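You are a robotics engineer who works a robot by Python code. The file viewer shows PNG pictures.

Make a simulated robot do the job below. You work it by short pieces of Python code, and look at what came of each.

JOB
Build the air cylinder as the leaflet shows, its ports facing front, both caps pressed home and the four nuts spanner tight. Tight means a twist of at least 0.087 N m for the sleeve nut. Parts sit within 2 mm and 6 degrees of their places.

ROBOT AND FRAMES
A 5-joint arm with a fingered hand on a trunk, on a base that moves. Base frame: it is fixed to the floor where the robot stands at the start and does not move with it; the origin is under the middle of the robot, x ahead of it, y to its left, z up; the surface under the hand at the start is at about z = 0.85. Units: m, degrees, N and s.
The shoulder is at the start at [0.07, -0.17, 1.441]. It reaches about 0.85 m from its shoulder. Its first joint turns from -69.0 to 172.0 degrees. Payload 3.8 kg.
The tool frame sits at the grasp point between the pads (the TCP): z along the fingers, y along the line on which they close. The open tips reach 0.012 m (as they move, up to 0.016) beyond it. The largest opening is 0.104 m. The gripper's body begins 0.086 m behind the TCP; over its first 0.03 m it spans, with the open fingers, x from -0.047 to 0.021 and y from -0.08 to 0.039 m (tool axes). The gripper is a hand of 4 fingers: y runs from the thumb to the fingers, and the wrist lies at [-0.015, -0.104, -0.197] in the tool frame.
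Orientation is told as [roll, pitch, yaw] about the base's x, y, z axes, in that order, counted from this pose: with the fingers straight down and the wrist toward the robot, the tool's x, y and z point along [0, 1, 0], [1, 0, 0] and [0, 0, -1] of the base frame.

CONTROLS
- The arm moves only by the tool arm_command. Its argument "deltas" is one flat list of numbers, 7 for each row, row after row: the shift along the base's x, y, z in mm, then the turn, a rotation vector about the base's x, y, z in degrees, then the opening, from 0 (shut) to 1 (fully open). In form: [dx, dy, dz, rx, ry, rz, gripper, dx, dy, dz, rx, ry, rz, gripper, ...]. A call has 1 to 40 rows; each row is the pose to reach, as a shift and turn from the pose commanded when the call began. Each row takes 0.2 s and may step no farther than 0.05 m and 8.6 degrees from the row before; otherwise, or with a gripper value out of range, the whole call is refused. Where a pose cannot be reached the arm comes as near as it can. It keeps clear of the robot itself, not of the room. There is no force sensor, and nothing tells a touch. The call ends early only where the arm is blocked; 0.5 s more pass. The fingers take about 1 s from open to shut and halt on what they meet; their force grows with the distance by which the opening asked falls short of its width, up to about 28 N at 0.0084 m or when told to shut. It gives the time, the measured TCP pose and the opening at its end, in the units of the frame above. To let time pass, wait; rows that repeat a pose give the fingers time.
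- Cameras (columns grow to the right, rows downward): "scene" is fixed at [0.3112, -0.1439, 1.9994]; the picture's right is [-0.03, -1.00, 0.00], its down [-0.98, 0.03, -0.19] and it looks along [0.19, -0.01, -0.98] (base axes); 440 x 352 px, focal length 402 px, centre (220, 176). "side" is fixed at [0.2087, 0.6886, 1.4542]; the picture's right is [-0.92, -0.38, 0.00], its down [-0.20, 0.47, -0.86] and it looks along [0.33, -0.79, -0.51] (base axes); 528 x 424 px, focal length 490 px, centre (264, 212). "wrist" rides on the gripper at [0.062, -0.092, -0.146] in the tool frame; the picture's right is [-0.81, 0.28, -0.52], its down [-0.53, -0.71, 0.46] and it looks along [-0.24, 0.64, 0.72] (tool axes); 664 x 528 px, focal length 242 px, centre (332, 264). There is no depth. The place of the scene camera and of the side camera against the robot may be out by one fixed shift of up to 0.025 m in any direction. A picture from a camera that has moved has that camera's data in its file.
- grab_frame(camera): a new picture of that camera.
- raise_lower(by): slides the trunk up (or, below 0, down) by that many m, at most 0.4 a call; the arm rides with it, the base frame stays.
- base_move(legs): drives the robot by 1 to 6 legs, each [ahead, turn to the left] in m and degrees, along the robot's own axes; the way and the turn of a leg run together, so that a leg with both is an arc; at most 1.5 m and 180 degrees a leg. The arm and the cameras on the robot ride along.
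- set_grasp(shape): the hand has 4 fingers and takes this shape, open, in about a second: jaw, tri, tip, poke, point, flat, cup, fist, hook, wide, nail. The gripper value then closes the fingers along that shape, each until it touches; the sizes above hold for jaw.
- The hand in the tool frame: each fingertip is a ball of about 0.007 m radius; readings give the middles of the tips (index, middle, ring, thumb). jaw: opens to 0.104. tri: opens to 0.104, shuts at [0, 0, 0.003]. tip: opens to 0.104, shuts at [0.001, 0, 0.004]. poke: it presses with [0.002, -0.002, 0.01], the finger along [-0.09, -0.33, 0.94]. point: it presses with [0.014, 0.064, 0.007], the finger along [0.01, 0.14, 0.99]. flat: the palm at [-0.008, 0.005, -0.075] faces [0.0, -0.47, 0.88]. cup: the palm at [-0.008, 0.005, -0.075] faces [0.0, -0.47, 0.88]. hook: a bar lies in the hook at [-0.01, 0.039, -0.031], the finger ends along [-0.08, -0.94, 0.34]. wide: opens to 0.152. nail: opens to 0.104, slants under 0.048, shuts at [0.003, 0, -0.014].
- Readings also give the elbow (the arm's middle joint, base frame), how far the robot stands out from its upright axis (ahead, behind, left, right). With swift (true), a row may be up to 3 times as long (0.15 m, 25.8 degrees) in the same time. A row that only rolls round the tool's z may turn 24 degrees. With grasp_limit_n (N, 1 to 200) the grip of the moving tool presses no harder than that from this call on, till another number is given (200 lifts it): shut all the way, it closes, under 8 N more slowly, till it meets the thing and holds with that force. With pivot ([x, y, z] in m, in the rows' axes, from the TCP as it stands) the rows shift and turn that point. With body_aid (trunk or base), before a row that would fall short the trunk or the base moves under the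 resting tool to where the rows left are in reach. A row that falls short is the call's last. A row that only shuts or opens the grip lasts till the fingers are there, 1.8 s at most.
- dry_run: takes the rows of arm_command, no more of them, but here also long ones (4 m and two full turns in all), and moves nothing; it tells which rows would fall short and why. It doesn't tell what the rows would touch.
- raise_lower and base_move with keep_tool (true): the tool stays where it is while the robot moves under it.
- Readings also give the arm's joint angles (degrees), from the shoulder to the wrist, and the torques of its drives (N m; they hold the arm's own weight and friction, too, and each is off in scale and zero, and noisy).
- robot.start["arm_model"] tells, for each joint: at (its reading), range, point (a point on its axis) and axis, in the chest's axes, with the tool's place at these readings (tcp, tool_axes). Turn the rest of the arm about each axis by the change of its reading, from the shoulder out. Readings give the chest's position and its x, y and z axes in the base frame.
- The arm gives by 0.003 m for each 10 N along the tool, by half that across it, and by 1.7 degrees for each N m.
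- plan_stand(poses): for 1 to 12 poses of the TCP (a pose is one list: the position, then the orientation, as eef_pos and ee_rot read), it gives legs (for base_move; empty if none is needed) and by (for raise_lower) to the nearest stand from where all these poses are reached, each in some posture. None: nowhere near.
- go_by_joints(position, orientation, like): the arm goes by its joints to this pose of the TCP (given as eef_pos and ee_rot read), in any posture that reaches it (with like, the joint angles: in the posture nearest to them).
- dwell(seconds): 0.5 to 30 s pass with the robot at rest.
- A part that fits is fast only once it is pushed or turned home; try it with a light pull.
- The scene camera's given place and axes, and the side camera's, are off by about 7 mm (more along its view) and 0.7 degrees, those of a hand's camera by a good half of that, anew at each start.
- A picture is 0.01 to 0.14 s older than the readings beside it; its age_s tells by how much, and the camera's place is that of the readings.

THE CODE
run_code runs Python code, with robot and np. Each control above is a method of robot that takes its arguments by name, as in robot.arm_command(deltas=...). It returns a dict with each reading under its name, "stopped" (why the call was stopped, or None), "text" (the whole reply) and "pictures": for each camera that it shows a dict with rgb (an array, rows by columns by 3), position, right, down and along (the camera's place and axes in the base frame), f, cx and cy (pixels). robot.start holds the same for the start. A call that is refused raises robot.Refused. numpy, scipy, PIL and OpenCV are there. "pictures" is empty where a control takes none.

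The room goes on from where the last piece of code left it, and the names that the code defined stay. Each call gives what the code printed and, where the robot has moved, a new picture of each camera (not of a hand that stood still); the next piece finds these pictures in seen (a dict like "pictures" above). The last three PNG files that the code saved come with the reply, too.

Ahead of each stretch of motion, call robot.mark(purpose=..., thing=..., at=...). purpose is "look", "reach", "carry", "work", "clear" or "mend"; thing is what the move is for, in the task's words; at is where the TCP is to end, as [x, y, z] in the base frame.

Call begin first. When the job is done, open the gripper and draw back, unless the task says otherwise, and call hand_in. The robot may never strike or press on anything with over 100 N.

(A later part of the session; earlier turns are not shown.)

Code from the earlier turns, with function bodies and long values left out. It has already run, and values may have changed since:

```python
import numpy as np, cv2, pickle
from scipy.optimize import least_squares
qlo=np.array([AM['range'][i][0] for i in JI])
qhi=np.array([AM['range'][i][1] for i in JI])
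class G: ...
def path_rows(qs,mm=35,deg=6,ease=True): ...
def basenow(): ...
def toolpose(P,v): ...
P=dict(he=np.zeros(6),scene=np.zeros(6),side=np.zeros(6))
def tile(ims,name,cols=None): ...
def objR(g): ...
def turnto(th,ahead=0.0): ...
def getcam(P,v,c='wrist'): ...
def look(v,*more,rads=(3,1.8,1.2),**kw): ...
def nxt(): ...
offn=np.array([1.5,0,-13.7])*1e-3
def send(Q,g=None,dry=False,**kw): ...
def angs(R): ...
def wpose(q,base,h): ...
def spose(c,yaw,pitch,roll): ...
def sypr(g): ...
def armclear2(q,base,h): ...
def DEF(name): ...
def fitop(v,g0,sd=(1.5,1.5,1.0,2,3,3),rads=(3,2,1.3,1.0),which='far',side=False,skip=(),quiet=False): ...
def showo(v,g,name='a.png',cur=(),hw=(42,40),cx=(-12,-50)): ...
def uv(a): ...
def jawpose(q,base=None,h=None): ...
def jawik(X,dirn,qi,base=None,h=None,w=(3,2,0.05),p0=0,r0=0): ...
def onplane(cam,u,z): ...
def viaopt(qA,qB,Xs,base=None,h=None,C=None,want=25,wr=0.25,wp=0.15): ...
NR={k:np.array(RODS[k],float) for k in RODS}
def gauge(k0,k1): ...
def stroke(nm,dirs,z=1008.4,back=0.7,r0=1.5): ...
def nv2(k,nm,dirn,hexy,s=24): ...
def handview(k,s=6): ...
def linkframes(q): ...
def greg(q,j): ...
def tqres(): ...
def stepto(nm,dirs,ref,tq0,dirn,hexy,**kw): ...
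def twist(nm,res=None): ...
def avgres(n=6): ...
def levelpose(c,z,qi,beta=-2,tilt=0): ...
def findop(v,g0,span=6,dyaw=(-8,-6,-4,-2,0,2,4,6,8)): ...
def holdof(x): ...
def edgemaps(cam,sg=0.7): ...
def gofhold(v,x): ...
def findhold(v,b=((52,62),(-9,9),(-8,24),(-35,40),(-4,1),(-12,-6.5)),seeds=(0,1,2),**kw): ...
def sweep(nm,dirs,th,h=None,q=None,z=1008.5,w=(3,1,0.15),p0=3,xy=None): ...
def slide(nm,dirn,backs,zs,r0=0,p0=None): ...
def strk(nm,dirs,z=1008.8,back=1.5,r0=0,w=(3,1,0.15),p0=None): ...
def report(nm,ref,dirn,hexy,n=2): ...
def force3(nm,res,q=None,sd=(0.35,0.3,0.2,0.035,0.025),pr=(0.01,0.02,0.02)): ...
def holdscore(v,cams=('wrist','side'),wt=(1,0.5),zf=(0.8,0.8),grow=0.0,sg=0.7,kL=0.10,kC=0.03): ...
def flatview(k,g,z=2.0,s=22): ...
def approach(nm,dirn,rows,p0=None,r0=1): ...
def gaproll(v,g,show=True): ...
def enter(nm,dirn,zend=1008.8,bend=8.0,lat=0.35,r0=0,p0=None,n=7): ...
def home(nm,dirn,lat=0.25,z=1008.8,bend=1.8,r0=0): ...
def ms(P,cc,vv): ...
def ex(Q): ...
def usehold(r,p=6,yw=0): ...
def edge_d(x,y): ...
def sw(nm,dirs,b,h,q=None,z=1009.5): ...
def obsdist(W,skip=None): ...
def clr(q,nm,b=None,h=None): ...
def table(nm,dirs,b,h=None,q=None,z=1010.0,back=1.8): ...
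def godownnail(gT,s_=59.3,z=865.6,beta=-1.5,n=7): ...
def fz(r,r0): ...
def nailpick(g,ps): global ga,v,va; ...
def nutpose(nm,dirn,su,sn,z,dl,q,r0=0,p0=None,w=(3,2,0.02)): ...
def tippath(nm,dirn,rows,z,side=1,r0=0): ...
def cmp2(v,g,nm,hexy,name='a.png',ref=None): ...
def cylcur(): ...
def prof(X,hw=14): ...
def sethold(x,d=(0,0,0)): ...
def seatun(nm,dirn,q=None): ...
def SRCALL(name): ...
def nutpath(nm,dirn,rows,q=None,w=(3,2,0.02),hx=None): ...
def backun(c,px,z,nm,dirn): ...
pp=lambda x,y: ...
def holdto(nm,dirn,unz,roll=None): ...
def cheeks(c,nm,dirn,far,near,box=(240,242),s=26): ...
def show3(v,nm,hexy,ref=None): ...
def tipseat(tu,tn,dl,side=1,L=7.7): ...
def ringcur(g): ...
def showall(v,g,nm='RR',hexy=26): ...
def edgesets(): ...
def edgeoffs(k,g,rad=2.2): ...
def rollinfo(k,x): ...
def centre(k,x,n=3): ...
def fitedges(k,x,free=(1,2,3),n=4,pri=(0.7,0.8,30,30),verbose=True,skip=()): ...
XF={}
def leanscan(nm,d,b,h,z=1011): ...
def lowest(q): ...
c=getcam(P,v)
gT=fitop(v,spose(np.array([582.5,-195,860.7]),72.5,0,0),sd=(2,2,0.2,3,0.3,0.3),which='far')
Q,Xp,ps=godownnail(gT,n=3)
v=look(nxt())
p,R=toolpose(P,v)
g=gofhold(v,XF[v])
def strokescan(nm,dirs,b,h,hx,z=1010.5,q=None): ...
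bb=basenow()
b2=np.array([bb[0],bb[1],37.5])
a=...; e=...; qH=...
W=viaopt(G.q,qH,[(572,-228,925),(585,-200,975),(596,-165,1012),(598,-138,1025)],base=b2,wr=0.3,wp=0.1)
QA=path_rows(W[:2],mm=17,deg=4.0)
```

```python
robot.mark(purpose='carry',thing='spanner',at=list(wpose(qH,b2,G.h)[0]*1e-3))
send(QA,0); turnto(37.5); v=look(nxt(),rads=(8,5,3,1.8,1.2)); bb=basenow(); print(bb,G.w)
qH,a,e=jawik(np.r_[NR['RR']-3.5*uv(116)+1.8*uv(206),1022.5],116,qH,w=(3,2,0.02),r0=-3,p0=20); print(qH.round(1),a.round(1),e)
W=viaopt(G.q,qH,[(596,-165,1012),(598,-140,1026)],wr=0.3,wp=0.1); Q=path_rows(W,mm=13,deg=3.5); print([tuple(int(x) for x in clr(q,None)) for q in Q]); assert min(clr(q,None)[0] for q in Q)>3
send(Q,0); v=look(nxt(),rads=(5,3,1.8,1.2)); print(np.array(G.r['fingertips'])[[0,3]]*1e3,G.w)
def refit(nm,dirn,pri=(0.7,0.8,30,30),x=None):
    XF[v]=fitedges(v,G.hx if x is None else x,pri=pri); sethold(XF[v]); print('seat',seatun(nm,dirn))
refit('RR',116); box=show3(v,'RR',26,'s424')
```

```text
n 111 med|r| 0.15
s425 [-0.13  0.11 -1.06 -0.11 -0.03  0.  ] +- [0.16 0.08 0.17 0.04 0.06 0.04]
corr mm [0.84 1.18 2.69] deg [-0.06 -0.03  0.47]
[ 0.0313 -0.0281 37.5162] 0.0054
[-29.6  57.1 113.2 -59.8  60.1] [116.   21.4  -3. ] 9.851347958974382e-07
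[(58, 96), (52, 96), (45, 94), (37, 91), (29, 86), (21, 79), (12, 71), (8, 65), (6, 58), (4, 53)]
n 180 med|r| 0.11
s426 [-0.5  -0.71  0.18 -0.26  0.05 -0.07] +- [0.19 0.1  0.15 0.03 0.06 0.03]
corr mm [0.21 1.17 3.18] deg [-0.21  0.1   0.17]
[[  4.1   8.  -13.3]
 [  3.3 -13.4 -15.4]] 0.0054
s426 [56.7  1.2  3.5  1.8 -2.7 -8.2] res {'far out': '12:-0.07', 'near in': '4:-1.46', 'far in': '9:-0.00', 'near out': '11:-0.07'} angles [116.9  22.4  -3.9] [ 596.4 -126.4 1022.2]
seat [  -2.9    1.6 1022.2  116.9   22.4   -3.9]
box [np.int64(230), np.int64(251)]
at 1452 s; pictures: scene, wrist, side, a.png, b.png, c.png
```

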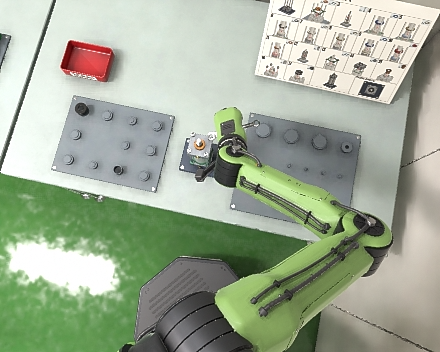

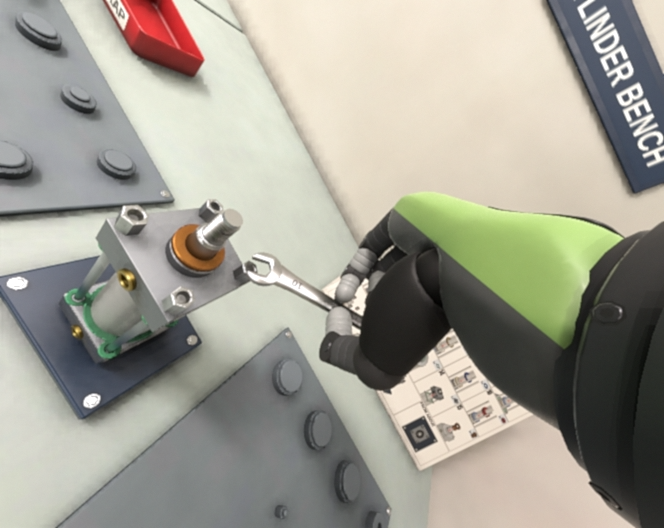

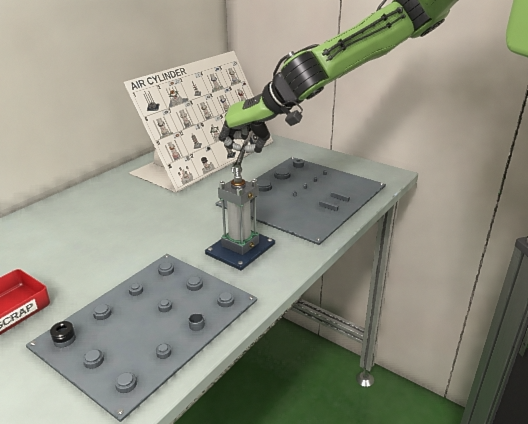

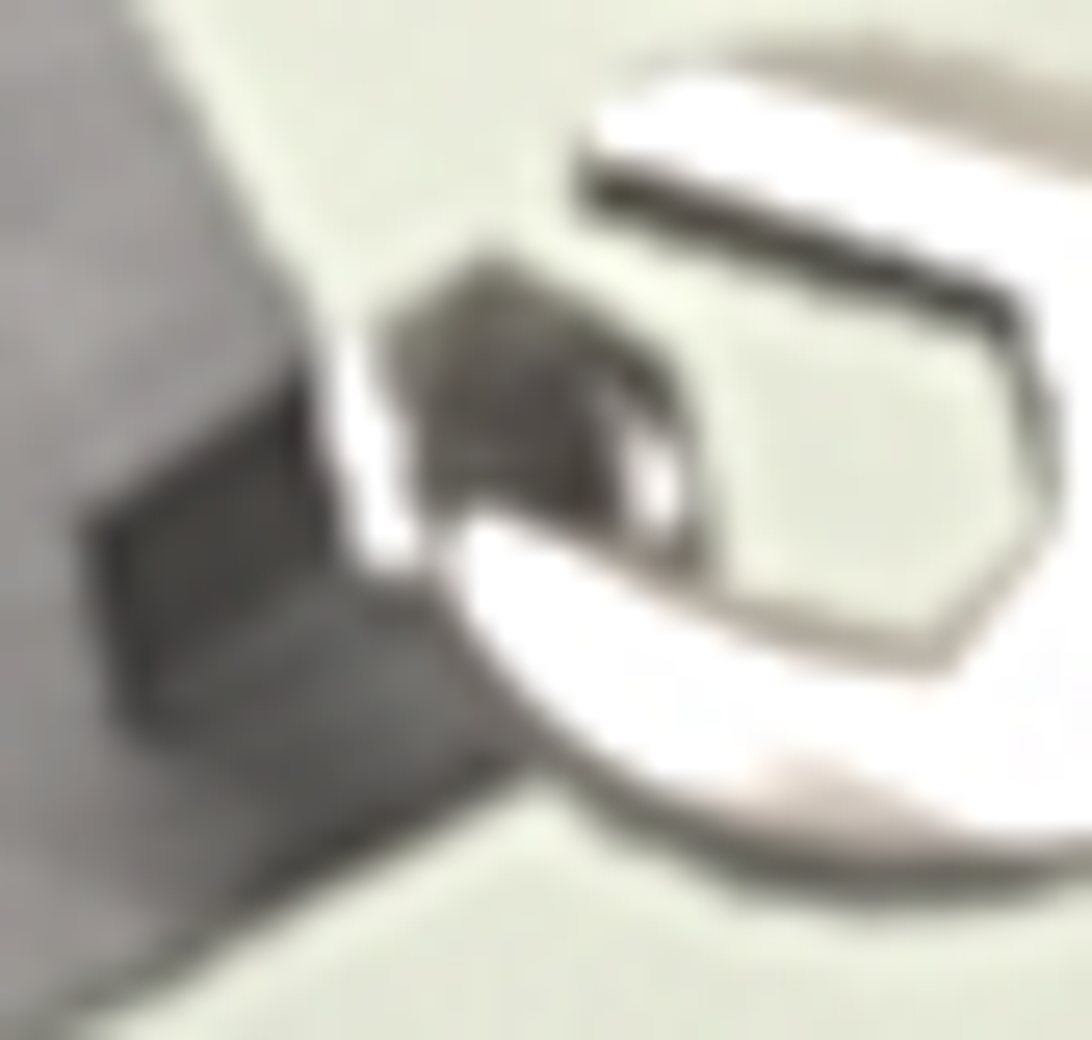

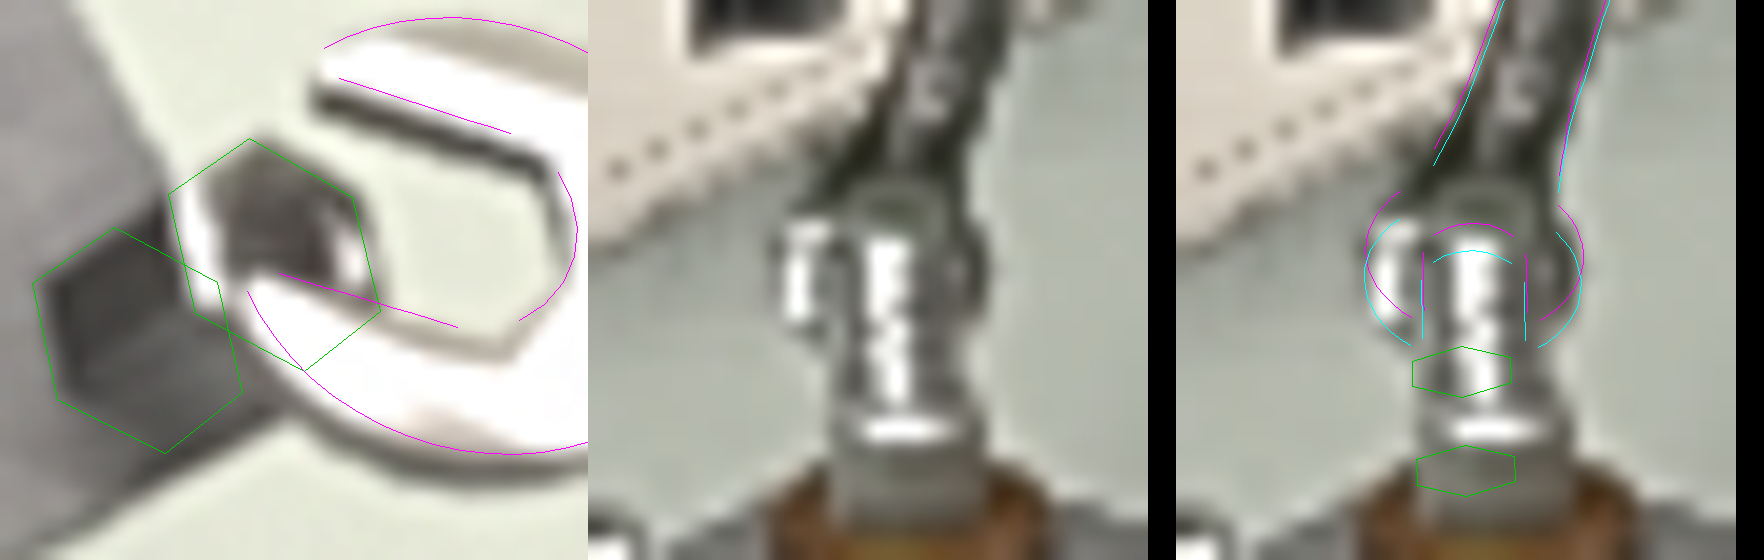

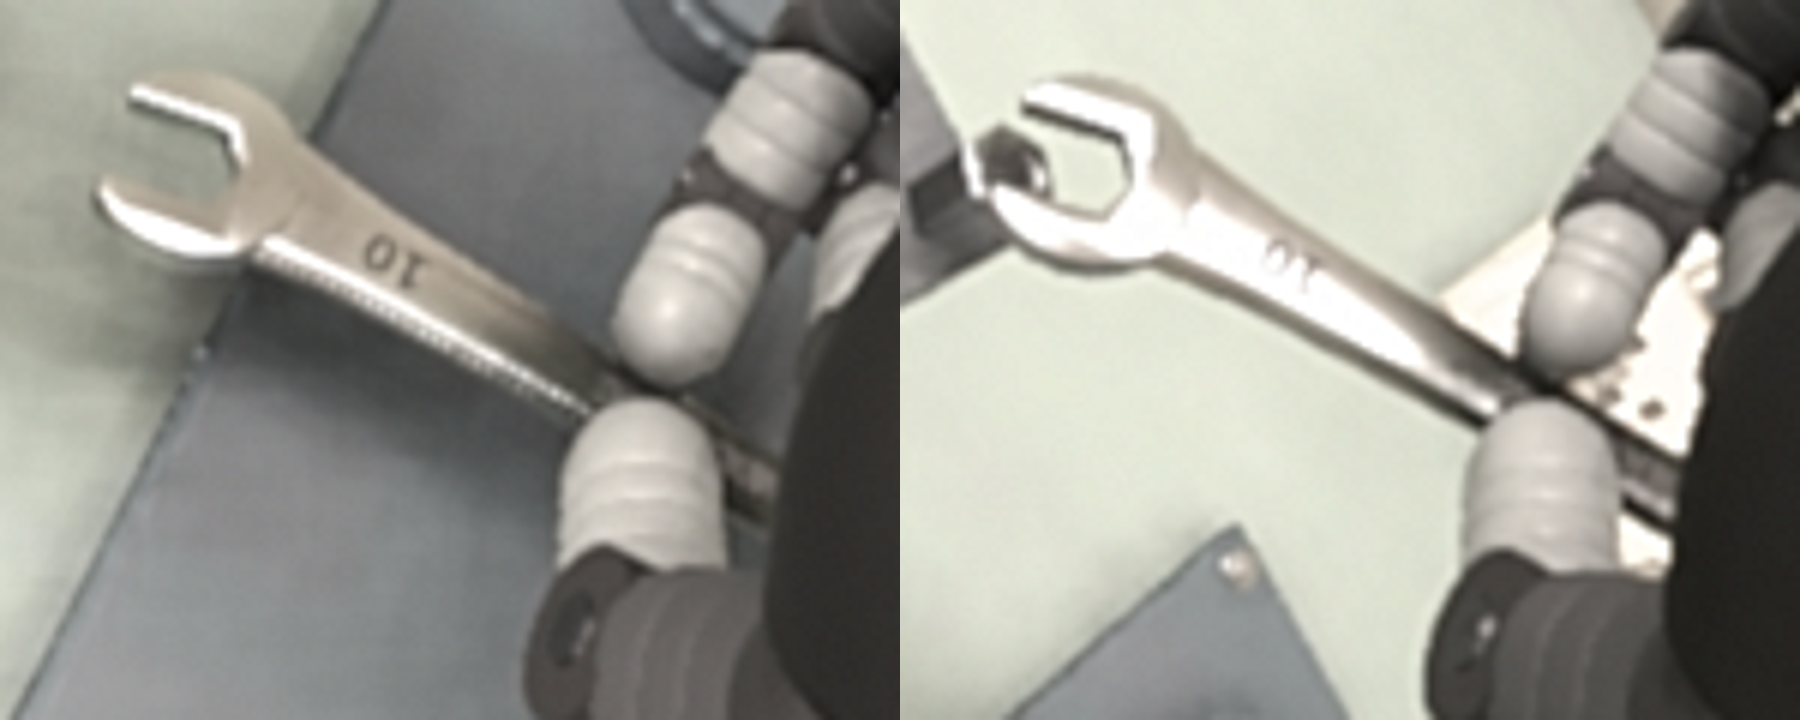

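```python
Q=nutpath('RR',116,[(-3,1.8,1020.8,-3.9,0.6),(-3,2.0,1018.3,-3.9,0.3),(-3,1.9,1016.6,-3.8,0),(-3,1.1,1016.1,-3.6,0),(-3,0.2,1015.8,-3.2,0),(-3,-0.6,1015.4,-2.4,0),(-3,-0.7,1014.8,-1.2,0),(-3,-0.1,1014.1,0,0),(-3,0.5,1013.3,1,0),(-3,0.8,1012.5,1.3,0),(-3,0.8,1012.0,1,0)])
robot.mark(purpose='work',thing='rear right nut',at=list(wpose(Q[-1],basenow(),G.h)[0]*1e-3))
send(Q,0); r=tqres(); v=look(nxt()); print(np.array(G.r['fingertips'])[[0,3]]*1e3,G.w,r.round(2),'if free:',seatun('RR',116)); XFREE=G.hx.copy()
refit('RR',116); box=show3(v,'RR',26,'s426')
```

```text
end [116.   27.1   1. ] [-22.7  50.1 112.  -68.2  47. ] clear [ 4.6 48.2] step 3.1
n 177 med|r| 0.08
s427 [ 0.1   0.33  0.31 -0.09 -0.05 -0.08] +- [0.17 0.07 0.12 0.03 0.06 0.03]
corr mm [-0.1   0.98  2.98] deg [-0.07  0.02  0.52]
[[  4.1   8.  -13.3]
 [  3.3 -13.4 -15.4]] 0.0055 [ 1.07 -0.36  0.03  0.1  -0.09] if free: [  -3.     1.1 1011.9  116.3   27.     0.9]
s427 [56.7  1.3  2.1  1.1 -2.7 -8.2] res {'far out': '12:-0.02', 'near in': '1:-1.72', 'far in': '0:-2.41', 'near out': '11:-0.05'} angles [116.1  25.5   1.1] [ 596.7 -125.6 1013.2]
seat [  -2.4    1.  1013.2  116.1   25.5    1.1]
box [np.int64(239), np.int64(246)]
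at 1455 s; pictures: scene, wrist, side, a.png, b.png, c.png
```

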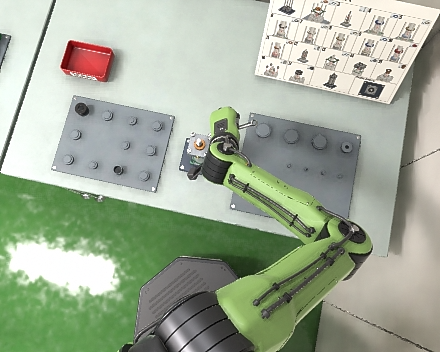

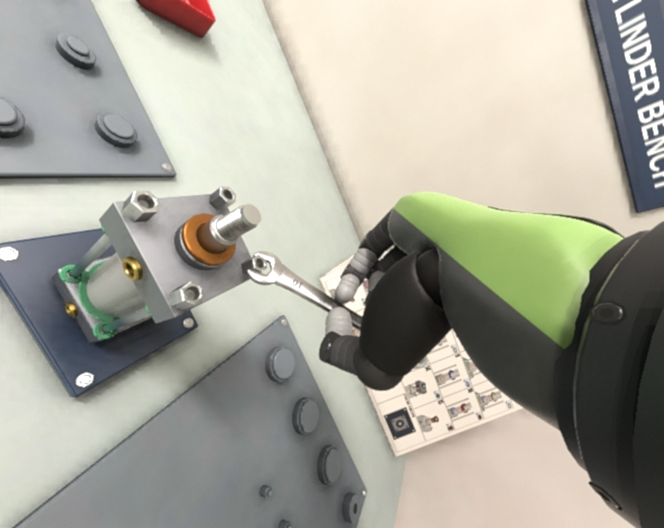

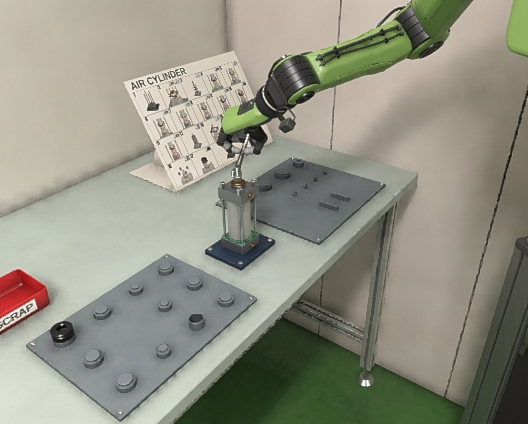

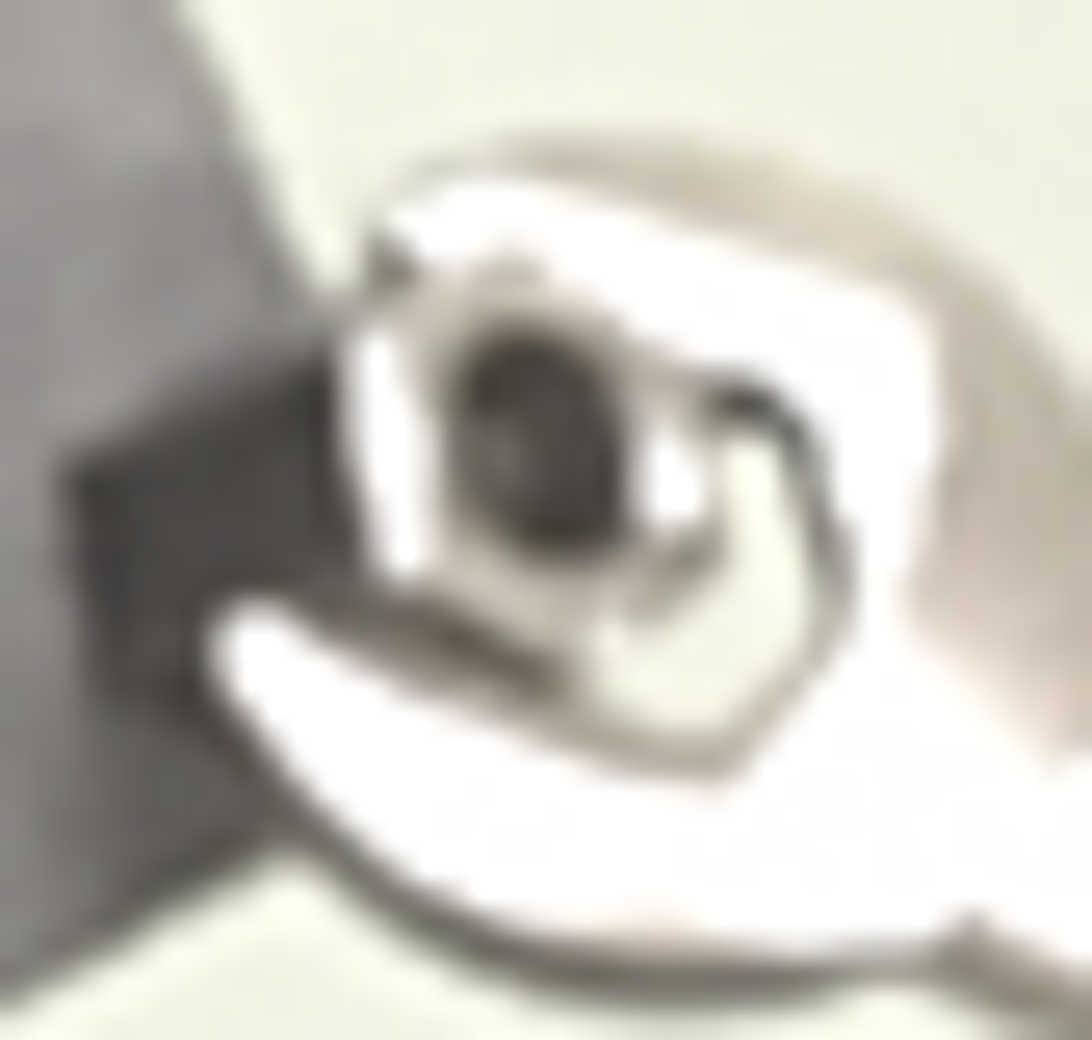

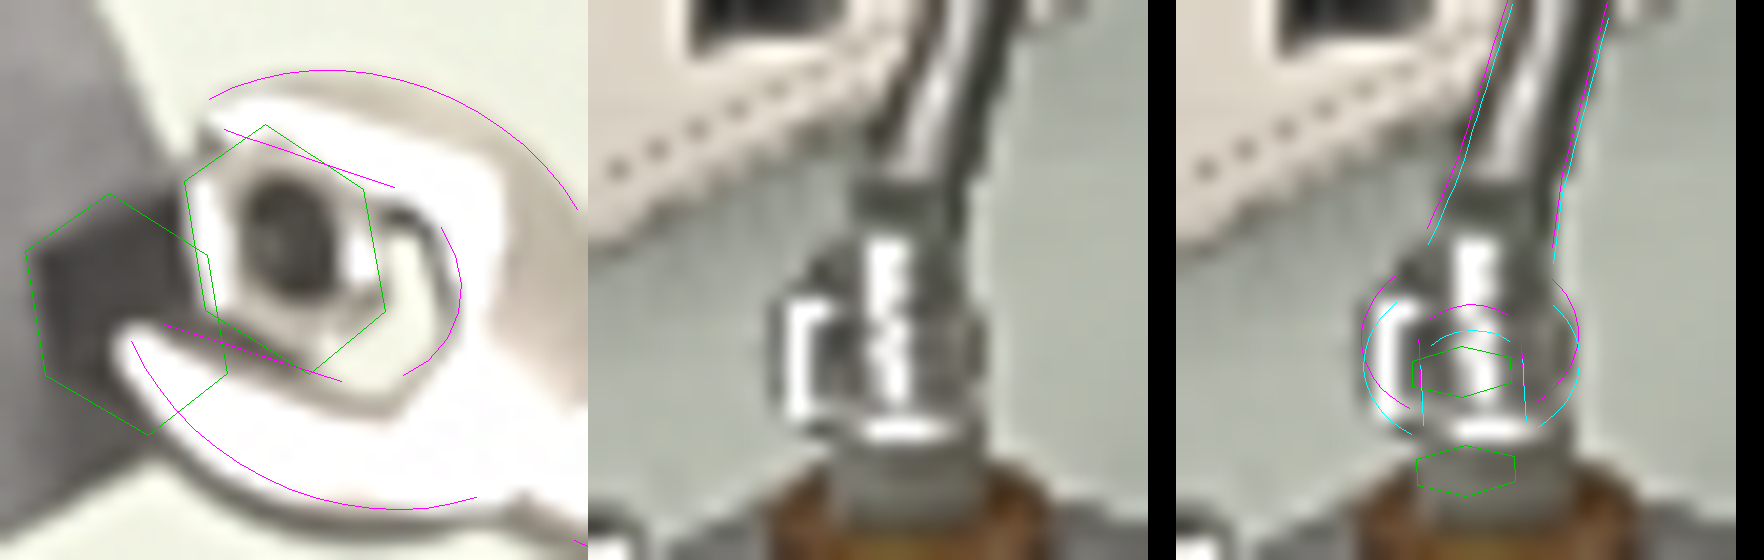

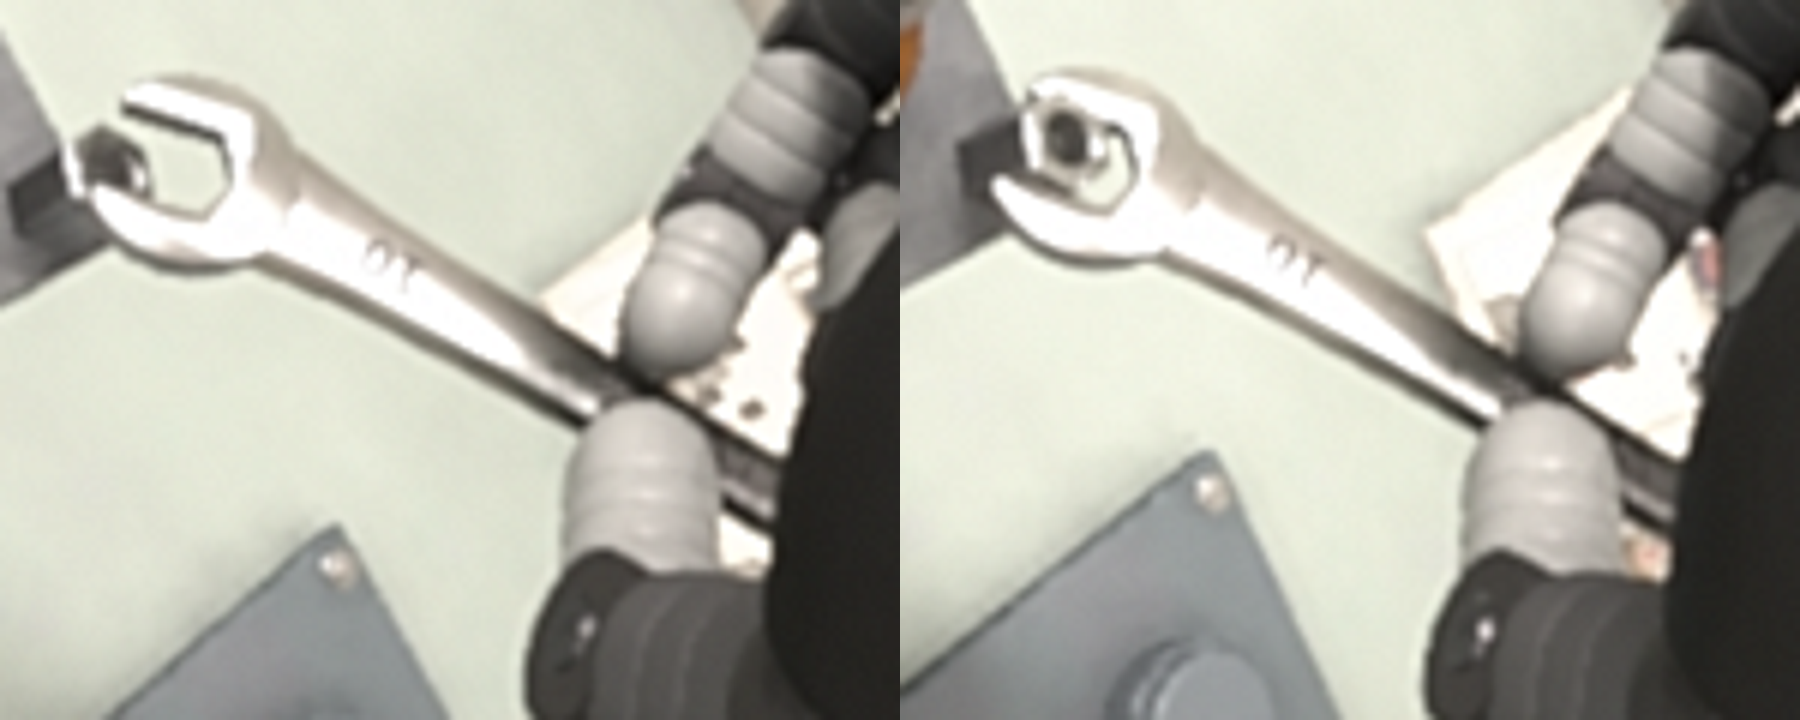

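```python
holdto('RR',116,[-3.1,0.0,1011.9]); print(G.hx)
def strokeQ(nm,dirs,zs,backs,hx=None,q=None,wp=0.3,wr=0.3,smin=None,lat=0):
    """lean held at 0 by the nut; roll and pitch in the pinch give as little as they can"""
    hx=G.hx.copy() if hx is None else np.array(hx,float); y=np.r_[G.q if q is None else q,hx[2],hx[3]]; Q=[];o=[]; n=len(dirs); zs,backs,lat=[np.broadcast_to(a,n) for a in (zs,backs,lat)]; sm=np.broadcast_to(6 if smin is None else smin,n); ws=0.1 if smin is None else 1.5
    for d,z,bk,la,s_ in zip(dirs,zs,backs,lat,sm):
        yp=y.copy()
        def f(y):
            h_=hx.copy(); h_[2:4]=y[5:]; sethold(h_); c,a=jawpose(y[:5]); return np.r_[10*(c-np.r_[NR[nm]-bk*uv(d)+la*uv(d+90),z]),3*(a[0]-d),3*a[2],wp*(y[5]-hx[2]),wr*(y[6]-hx[3]),ws*min(a[1]-s_,0),0.02*(y[:5]-yp[:5])]
        y=least_squares(f,np.r_[np.clip(y[:5],qlo+2.1,qhi-2.1),y[5:]],bounds=(np.r_[qlo+2,-30,-30],np.r_[qhi-2,30,40]),max_nfev=40).x; r=f(y); c=clr(y[:5],nm); Q.append(y[:5].copy())
        o.append('%d:s%+.0f p%+.0f r%+.0f[%.0f,%.0f]%s'%(d,jawpose(y[:5])[1][1],y[5],y[6],c[0],c[1],'' if np.abs(r[:5]).max()<1.5 else '!'))
    Q=np.array(Q); print(' '.join(o),'qe',y[:5].round(),'step',np.abs(np.diff(np.r_[[G.q],Q],axis=0)).max().round(1),'self',int(min(armclear2(q_,basenow(),G.h)[0] for q_ in Q))); return Q
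HX0=G.hx.copy(); ref=v; dp0=G.dp.copy(); dR0=G.dR.copy()
dirs=[116,116,116,115,112,107,101,95,89,83,77,71,65,61,60]
Q=strokeQ('RR',dirs,np.r_[1011.2,1010.2,1009.6,[1009.4]*12],np.r_[2.6,1.9,1.5,[1.3]*12])
robot.mark(purpose='work',thing='rear right nut',at=list(wpose(Q[-1],basenow(),G.h)[0]*1e-3))
send(Q,0); r=tqres(); v=look(nxt()); print(np.array(G.r['fingertips'])[[0,3]]*1e3,G.w,r.round(2),'model:',seatun('RR',60),gauge(ref,v)); print(force3('RR',avgres(2).mean(0)))
refit('RR',60); box=show3(v,'RR',26-52,ref)
```

```text
hold [56.9  2.3  3.6  1.1 -2.7 -8.2] [  -3.1    0.  1011.9  115.    26.9    1. ]
[56.9208  2.3338  3.5675  1.0909 -2.7    -8.2   ]
116:s+26 p+4 r+1[4,48] 116:s+26 p+4 r+1[3,47] 116:s+26 p+4 r+1[2,46] 115:s+25 p+4 r+1[2,46] 112:s+25 p+4 r+1[2,46] 107:s+23 p+4 r+1[3,46] 101:s+21 p+4 r+1[3,46] 95:s+19 p+4 r+1[3,46] 89:s+17 p+4 r+1[3,46] 83:s+15 p+4 r+1[3,43] 77:s+13 p+4 r+1[4,39] 71:s+11 p+4 r+1[4,34] 65:s+8 p+4 r+1[4,30] 61:s+6 p+4 r+1[5,27] 60:s+6 p+4 r+1[5,26] qe [-17.  39. 113. -95.  92.] step 5.7 self 83
n 189 med|r| 0.13
s428 [ 0.32 -0.16 -1.39 -0.18  0.12  0.02] +- [0.16 0.1  0.12 0.03 0.05 0.02]
corr mm [-0.44  0.31  2.07] deg [ 0.05 -0.06  0.53]
[[  4.1   8.  -13.3]
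 [  3.3 -13.4 -15.4]] 0.0051 [-0.33  0.73  0.43  0.05  0.05] model: [  -1.9   -0.1 1008.6   60.     5.4   -0. ] index dy -3.83 thumb dy -0.13 mm
twist -0.048 +- 0.035 | F tang -0.8 in -0.2 up 1.3 (+-[0.6 0.2 0.7]) left over [-0.04  0.    0.01  0.    0.  ]
s428 [ 55.6  -1.5  -3.  -13.3  -2.7  -8.2] res {'far out': '12:-0.10', 'near in': '5:-0.18', 'far in': '3:-0.45', 'near out': '4:-0.16'} angles [64.5 -4.8 12.5] [ 592.2 -123.1 1015.4]
seat [  -2.2    3.8 1015.4   64.5   -4.8   12.5]
box [np.int64(241), np.int64(245)]
at 1459 s; pictures: scene, wrist, side, a.png, b.png, c.png
```

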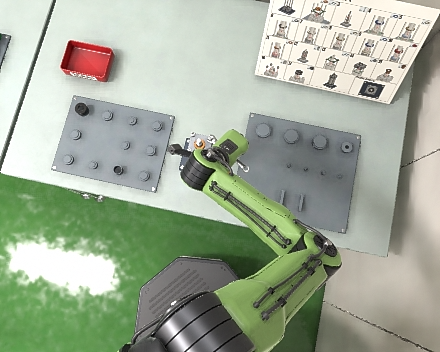

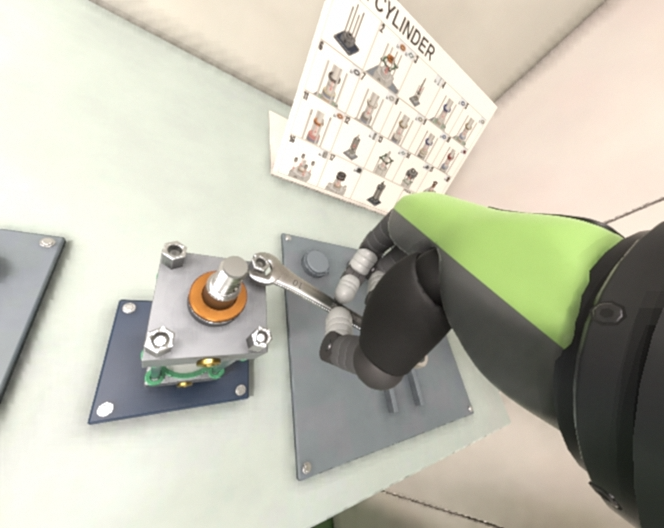

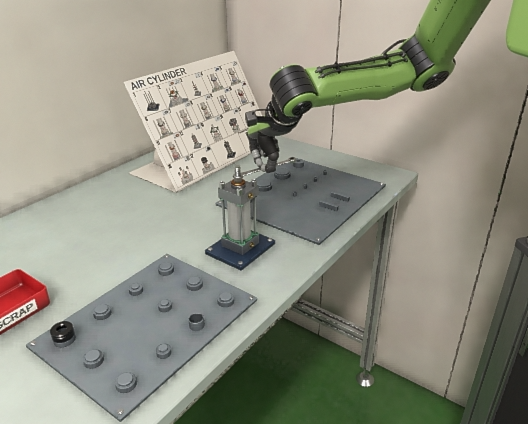

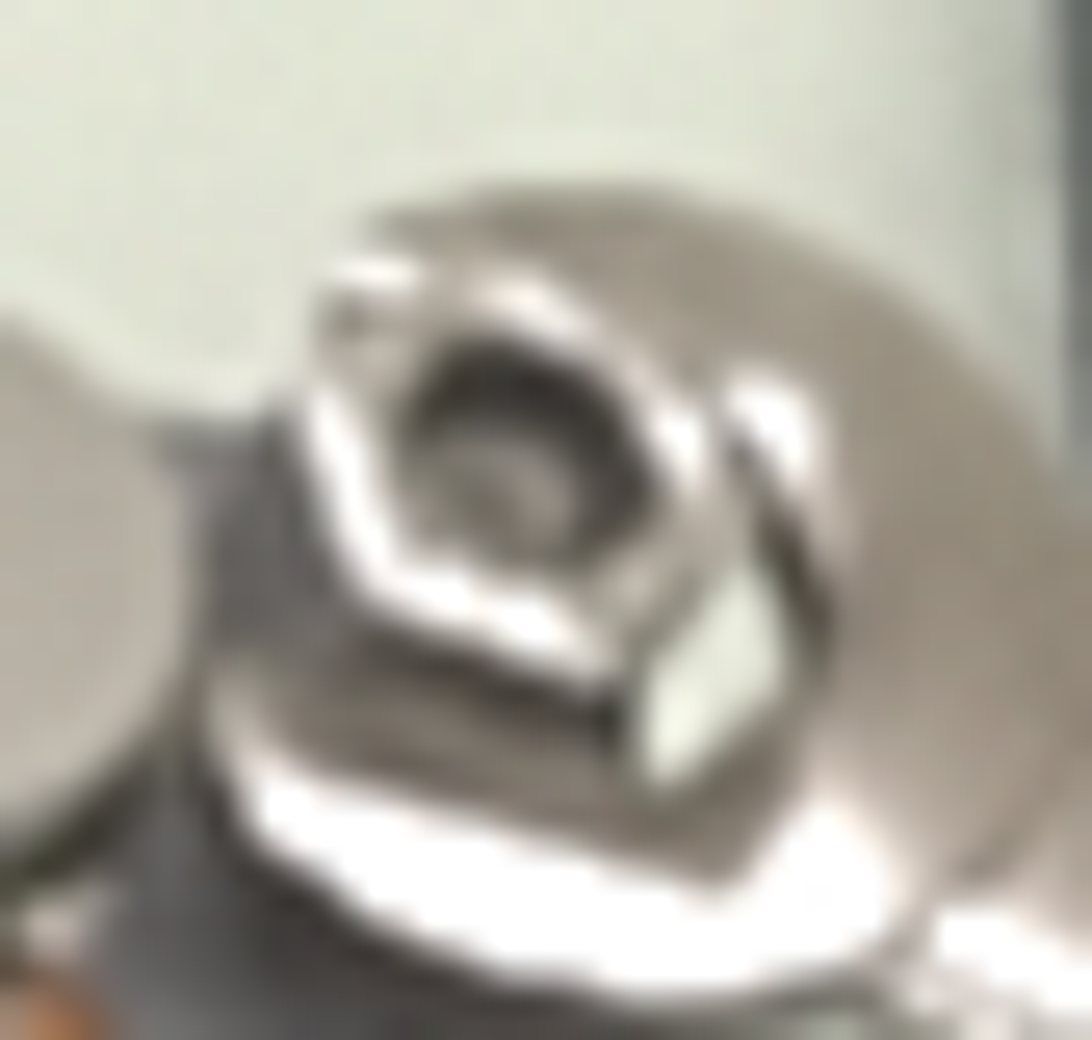

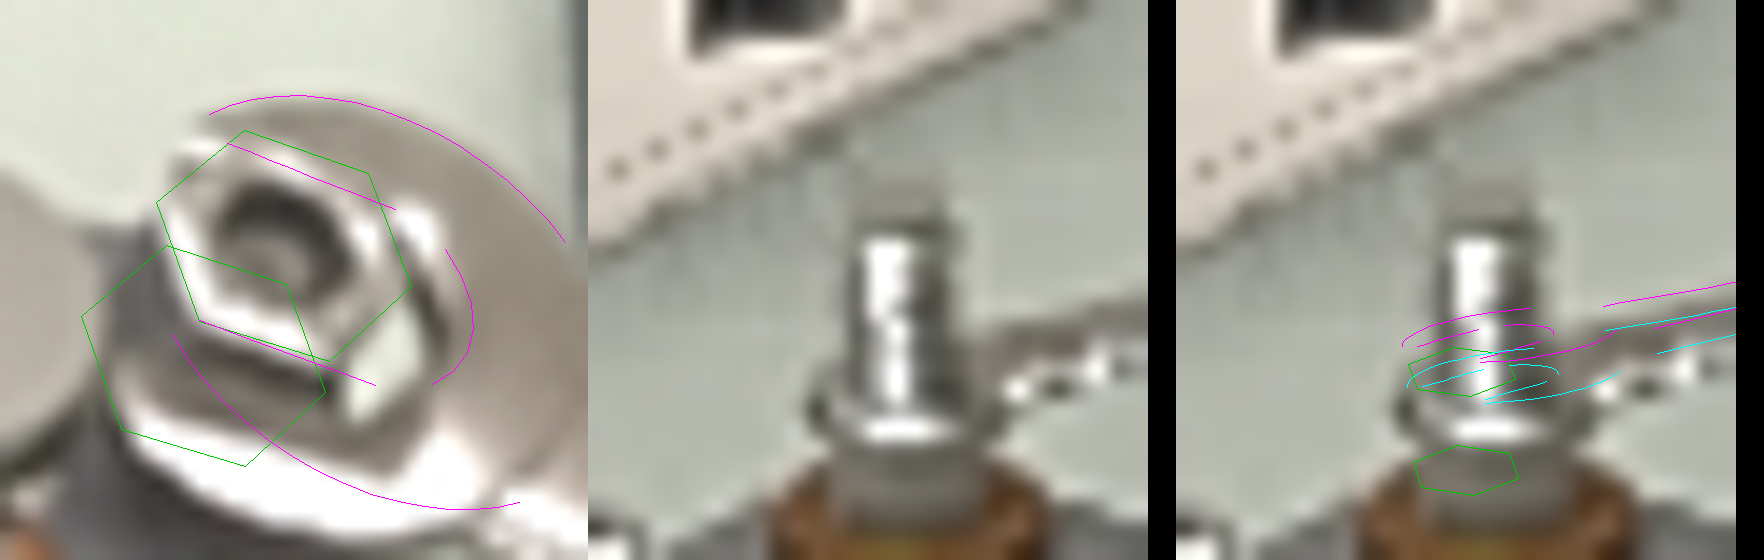

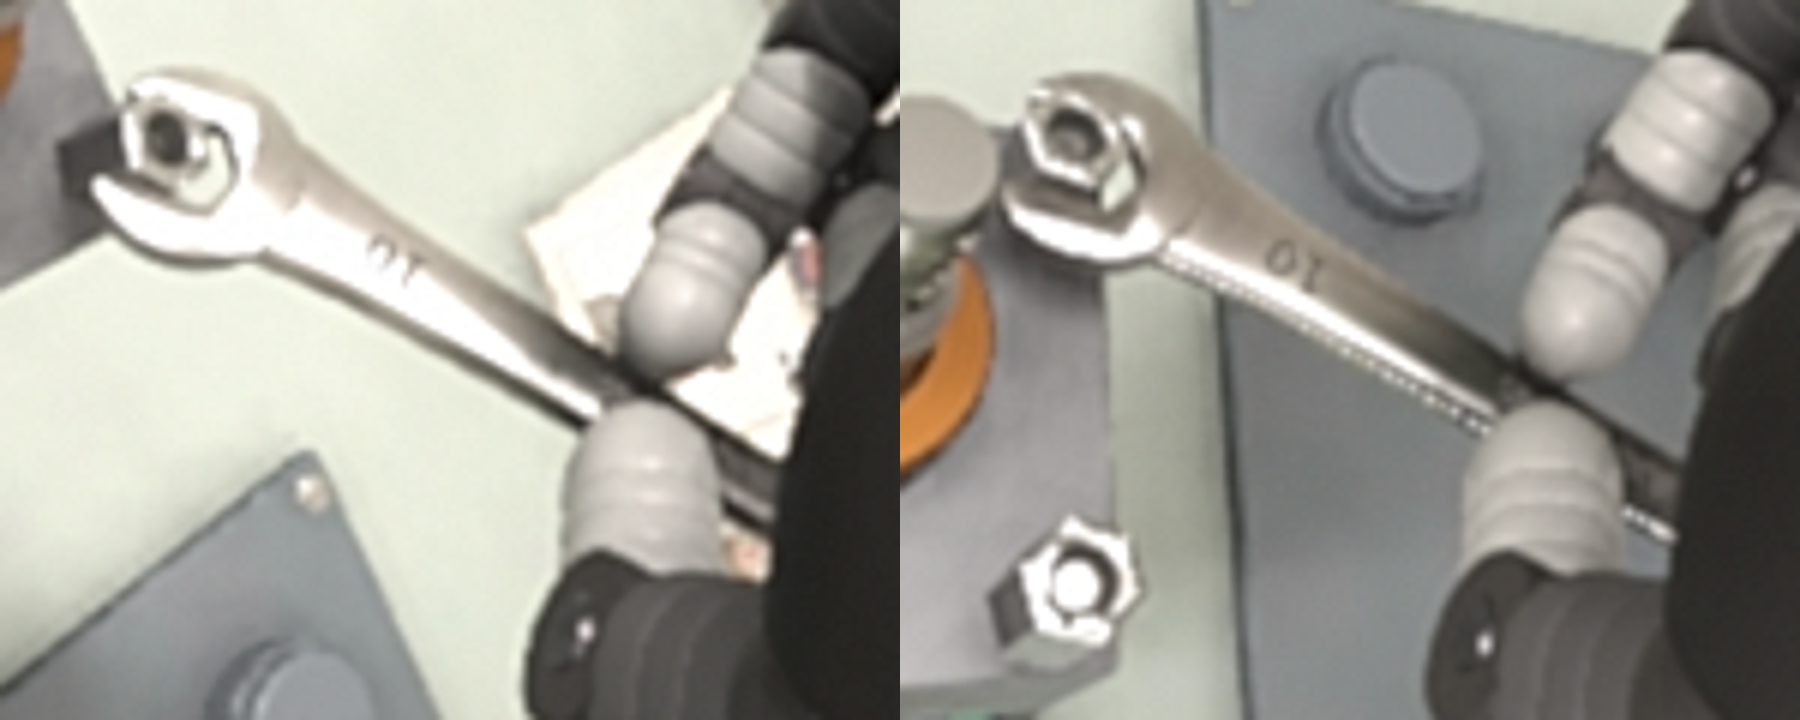

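```python
sethold(HX0); print(seatun('RR',60))
dirs=[58,54,48,42,36,31,26,22.5,21]
Q=strokeQ('RR',dirs,1009.3,1.4,hx=HX0)
robot.mark(purpose='work',thing='rear right nut',at=list(wpose(Q[-1],basenow(),G.h)[0]*1e-3))
dp0=G.dp.copy(); dR0=G.dR.copy()
send(Q,0); r=tqres(); v=look(nxt()); L=np.r_[[r],avgres(3)]; print(L.round(2)); print(np.array(G.r['fingertips'])[[0,3]]*1e3,G.w,'model:',seatun('RR',21),gauge('s428',v)); print(force3('RR',L.mean(0)),twist('RR',L.mean(0)))
box=show3(v,'RR',26-88,'s428')
```

```text
[  -1.9   -0.1 1008.7   60.     5.3    0.1]
58:s+5 p+4 r+1[5,25] 54:s+4 p+4 r+2[5,22] 48:s+3 p+4 r+3[5,19] 42:s+3 p+3 r+4[5,15] 36:s+3 p+3 r+4[5,13] 31:s+3 p+3 r+5[5,11] 26:s+0 p+3 r+5[5,8] 22:s-2 p+3 r+6[5,7] 21:s-2 p+3 r+6[5,6] qe [  -7.   29.  109. -113.  122.] step 5.8 self 75
n 152 med|r| 0.10
s429 [ 0.08 -0.32  0.29 -0.12 -0.08 -0.07] +- [0.12 0.11 0.19 0.03 0.06 0.03]
corr mm [-0.77  0.03  3.06] deg [-0.03 -0.07  0.41]
[[ 1.34 -0.17  0.24  0.14 -0.01]
 [ 0.14  0.91  0.37  0.12  0.01]
 [ 0.6   0.66  0.56  0.07  0.06]
 [ 0.77  0.33  0.17  0.08  0.09]]
[[  4.1   8.  -13.3]
 [  2.9 -12.3 -14.5]] 0.0045 model: [  -1.7   -0.2 1010.3   20.9   -2.4   -0. ] index dy -0.62 thumb dy 0.59 mm
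twist -0.003 +- 0.026 | F tang -0.1 in 0.7 up 1.3 (+-[0.4 0.3 0.6]) left over [ 0.09 -0.04 -0.03 -0.    0.  ] twist -0.011 +- 0.050 push 0.8
box [np.int64(240), np.int64(246)]
at 1463 s; pictures: scene, wrist, side, a.png, b.png, c.png
```

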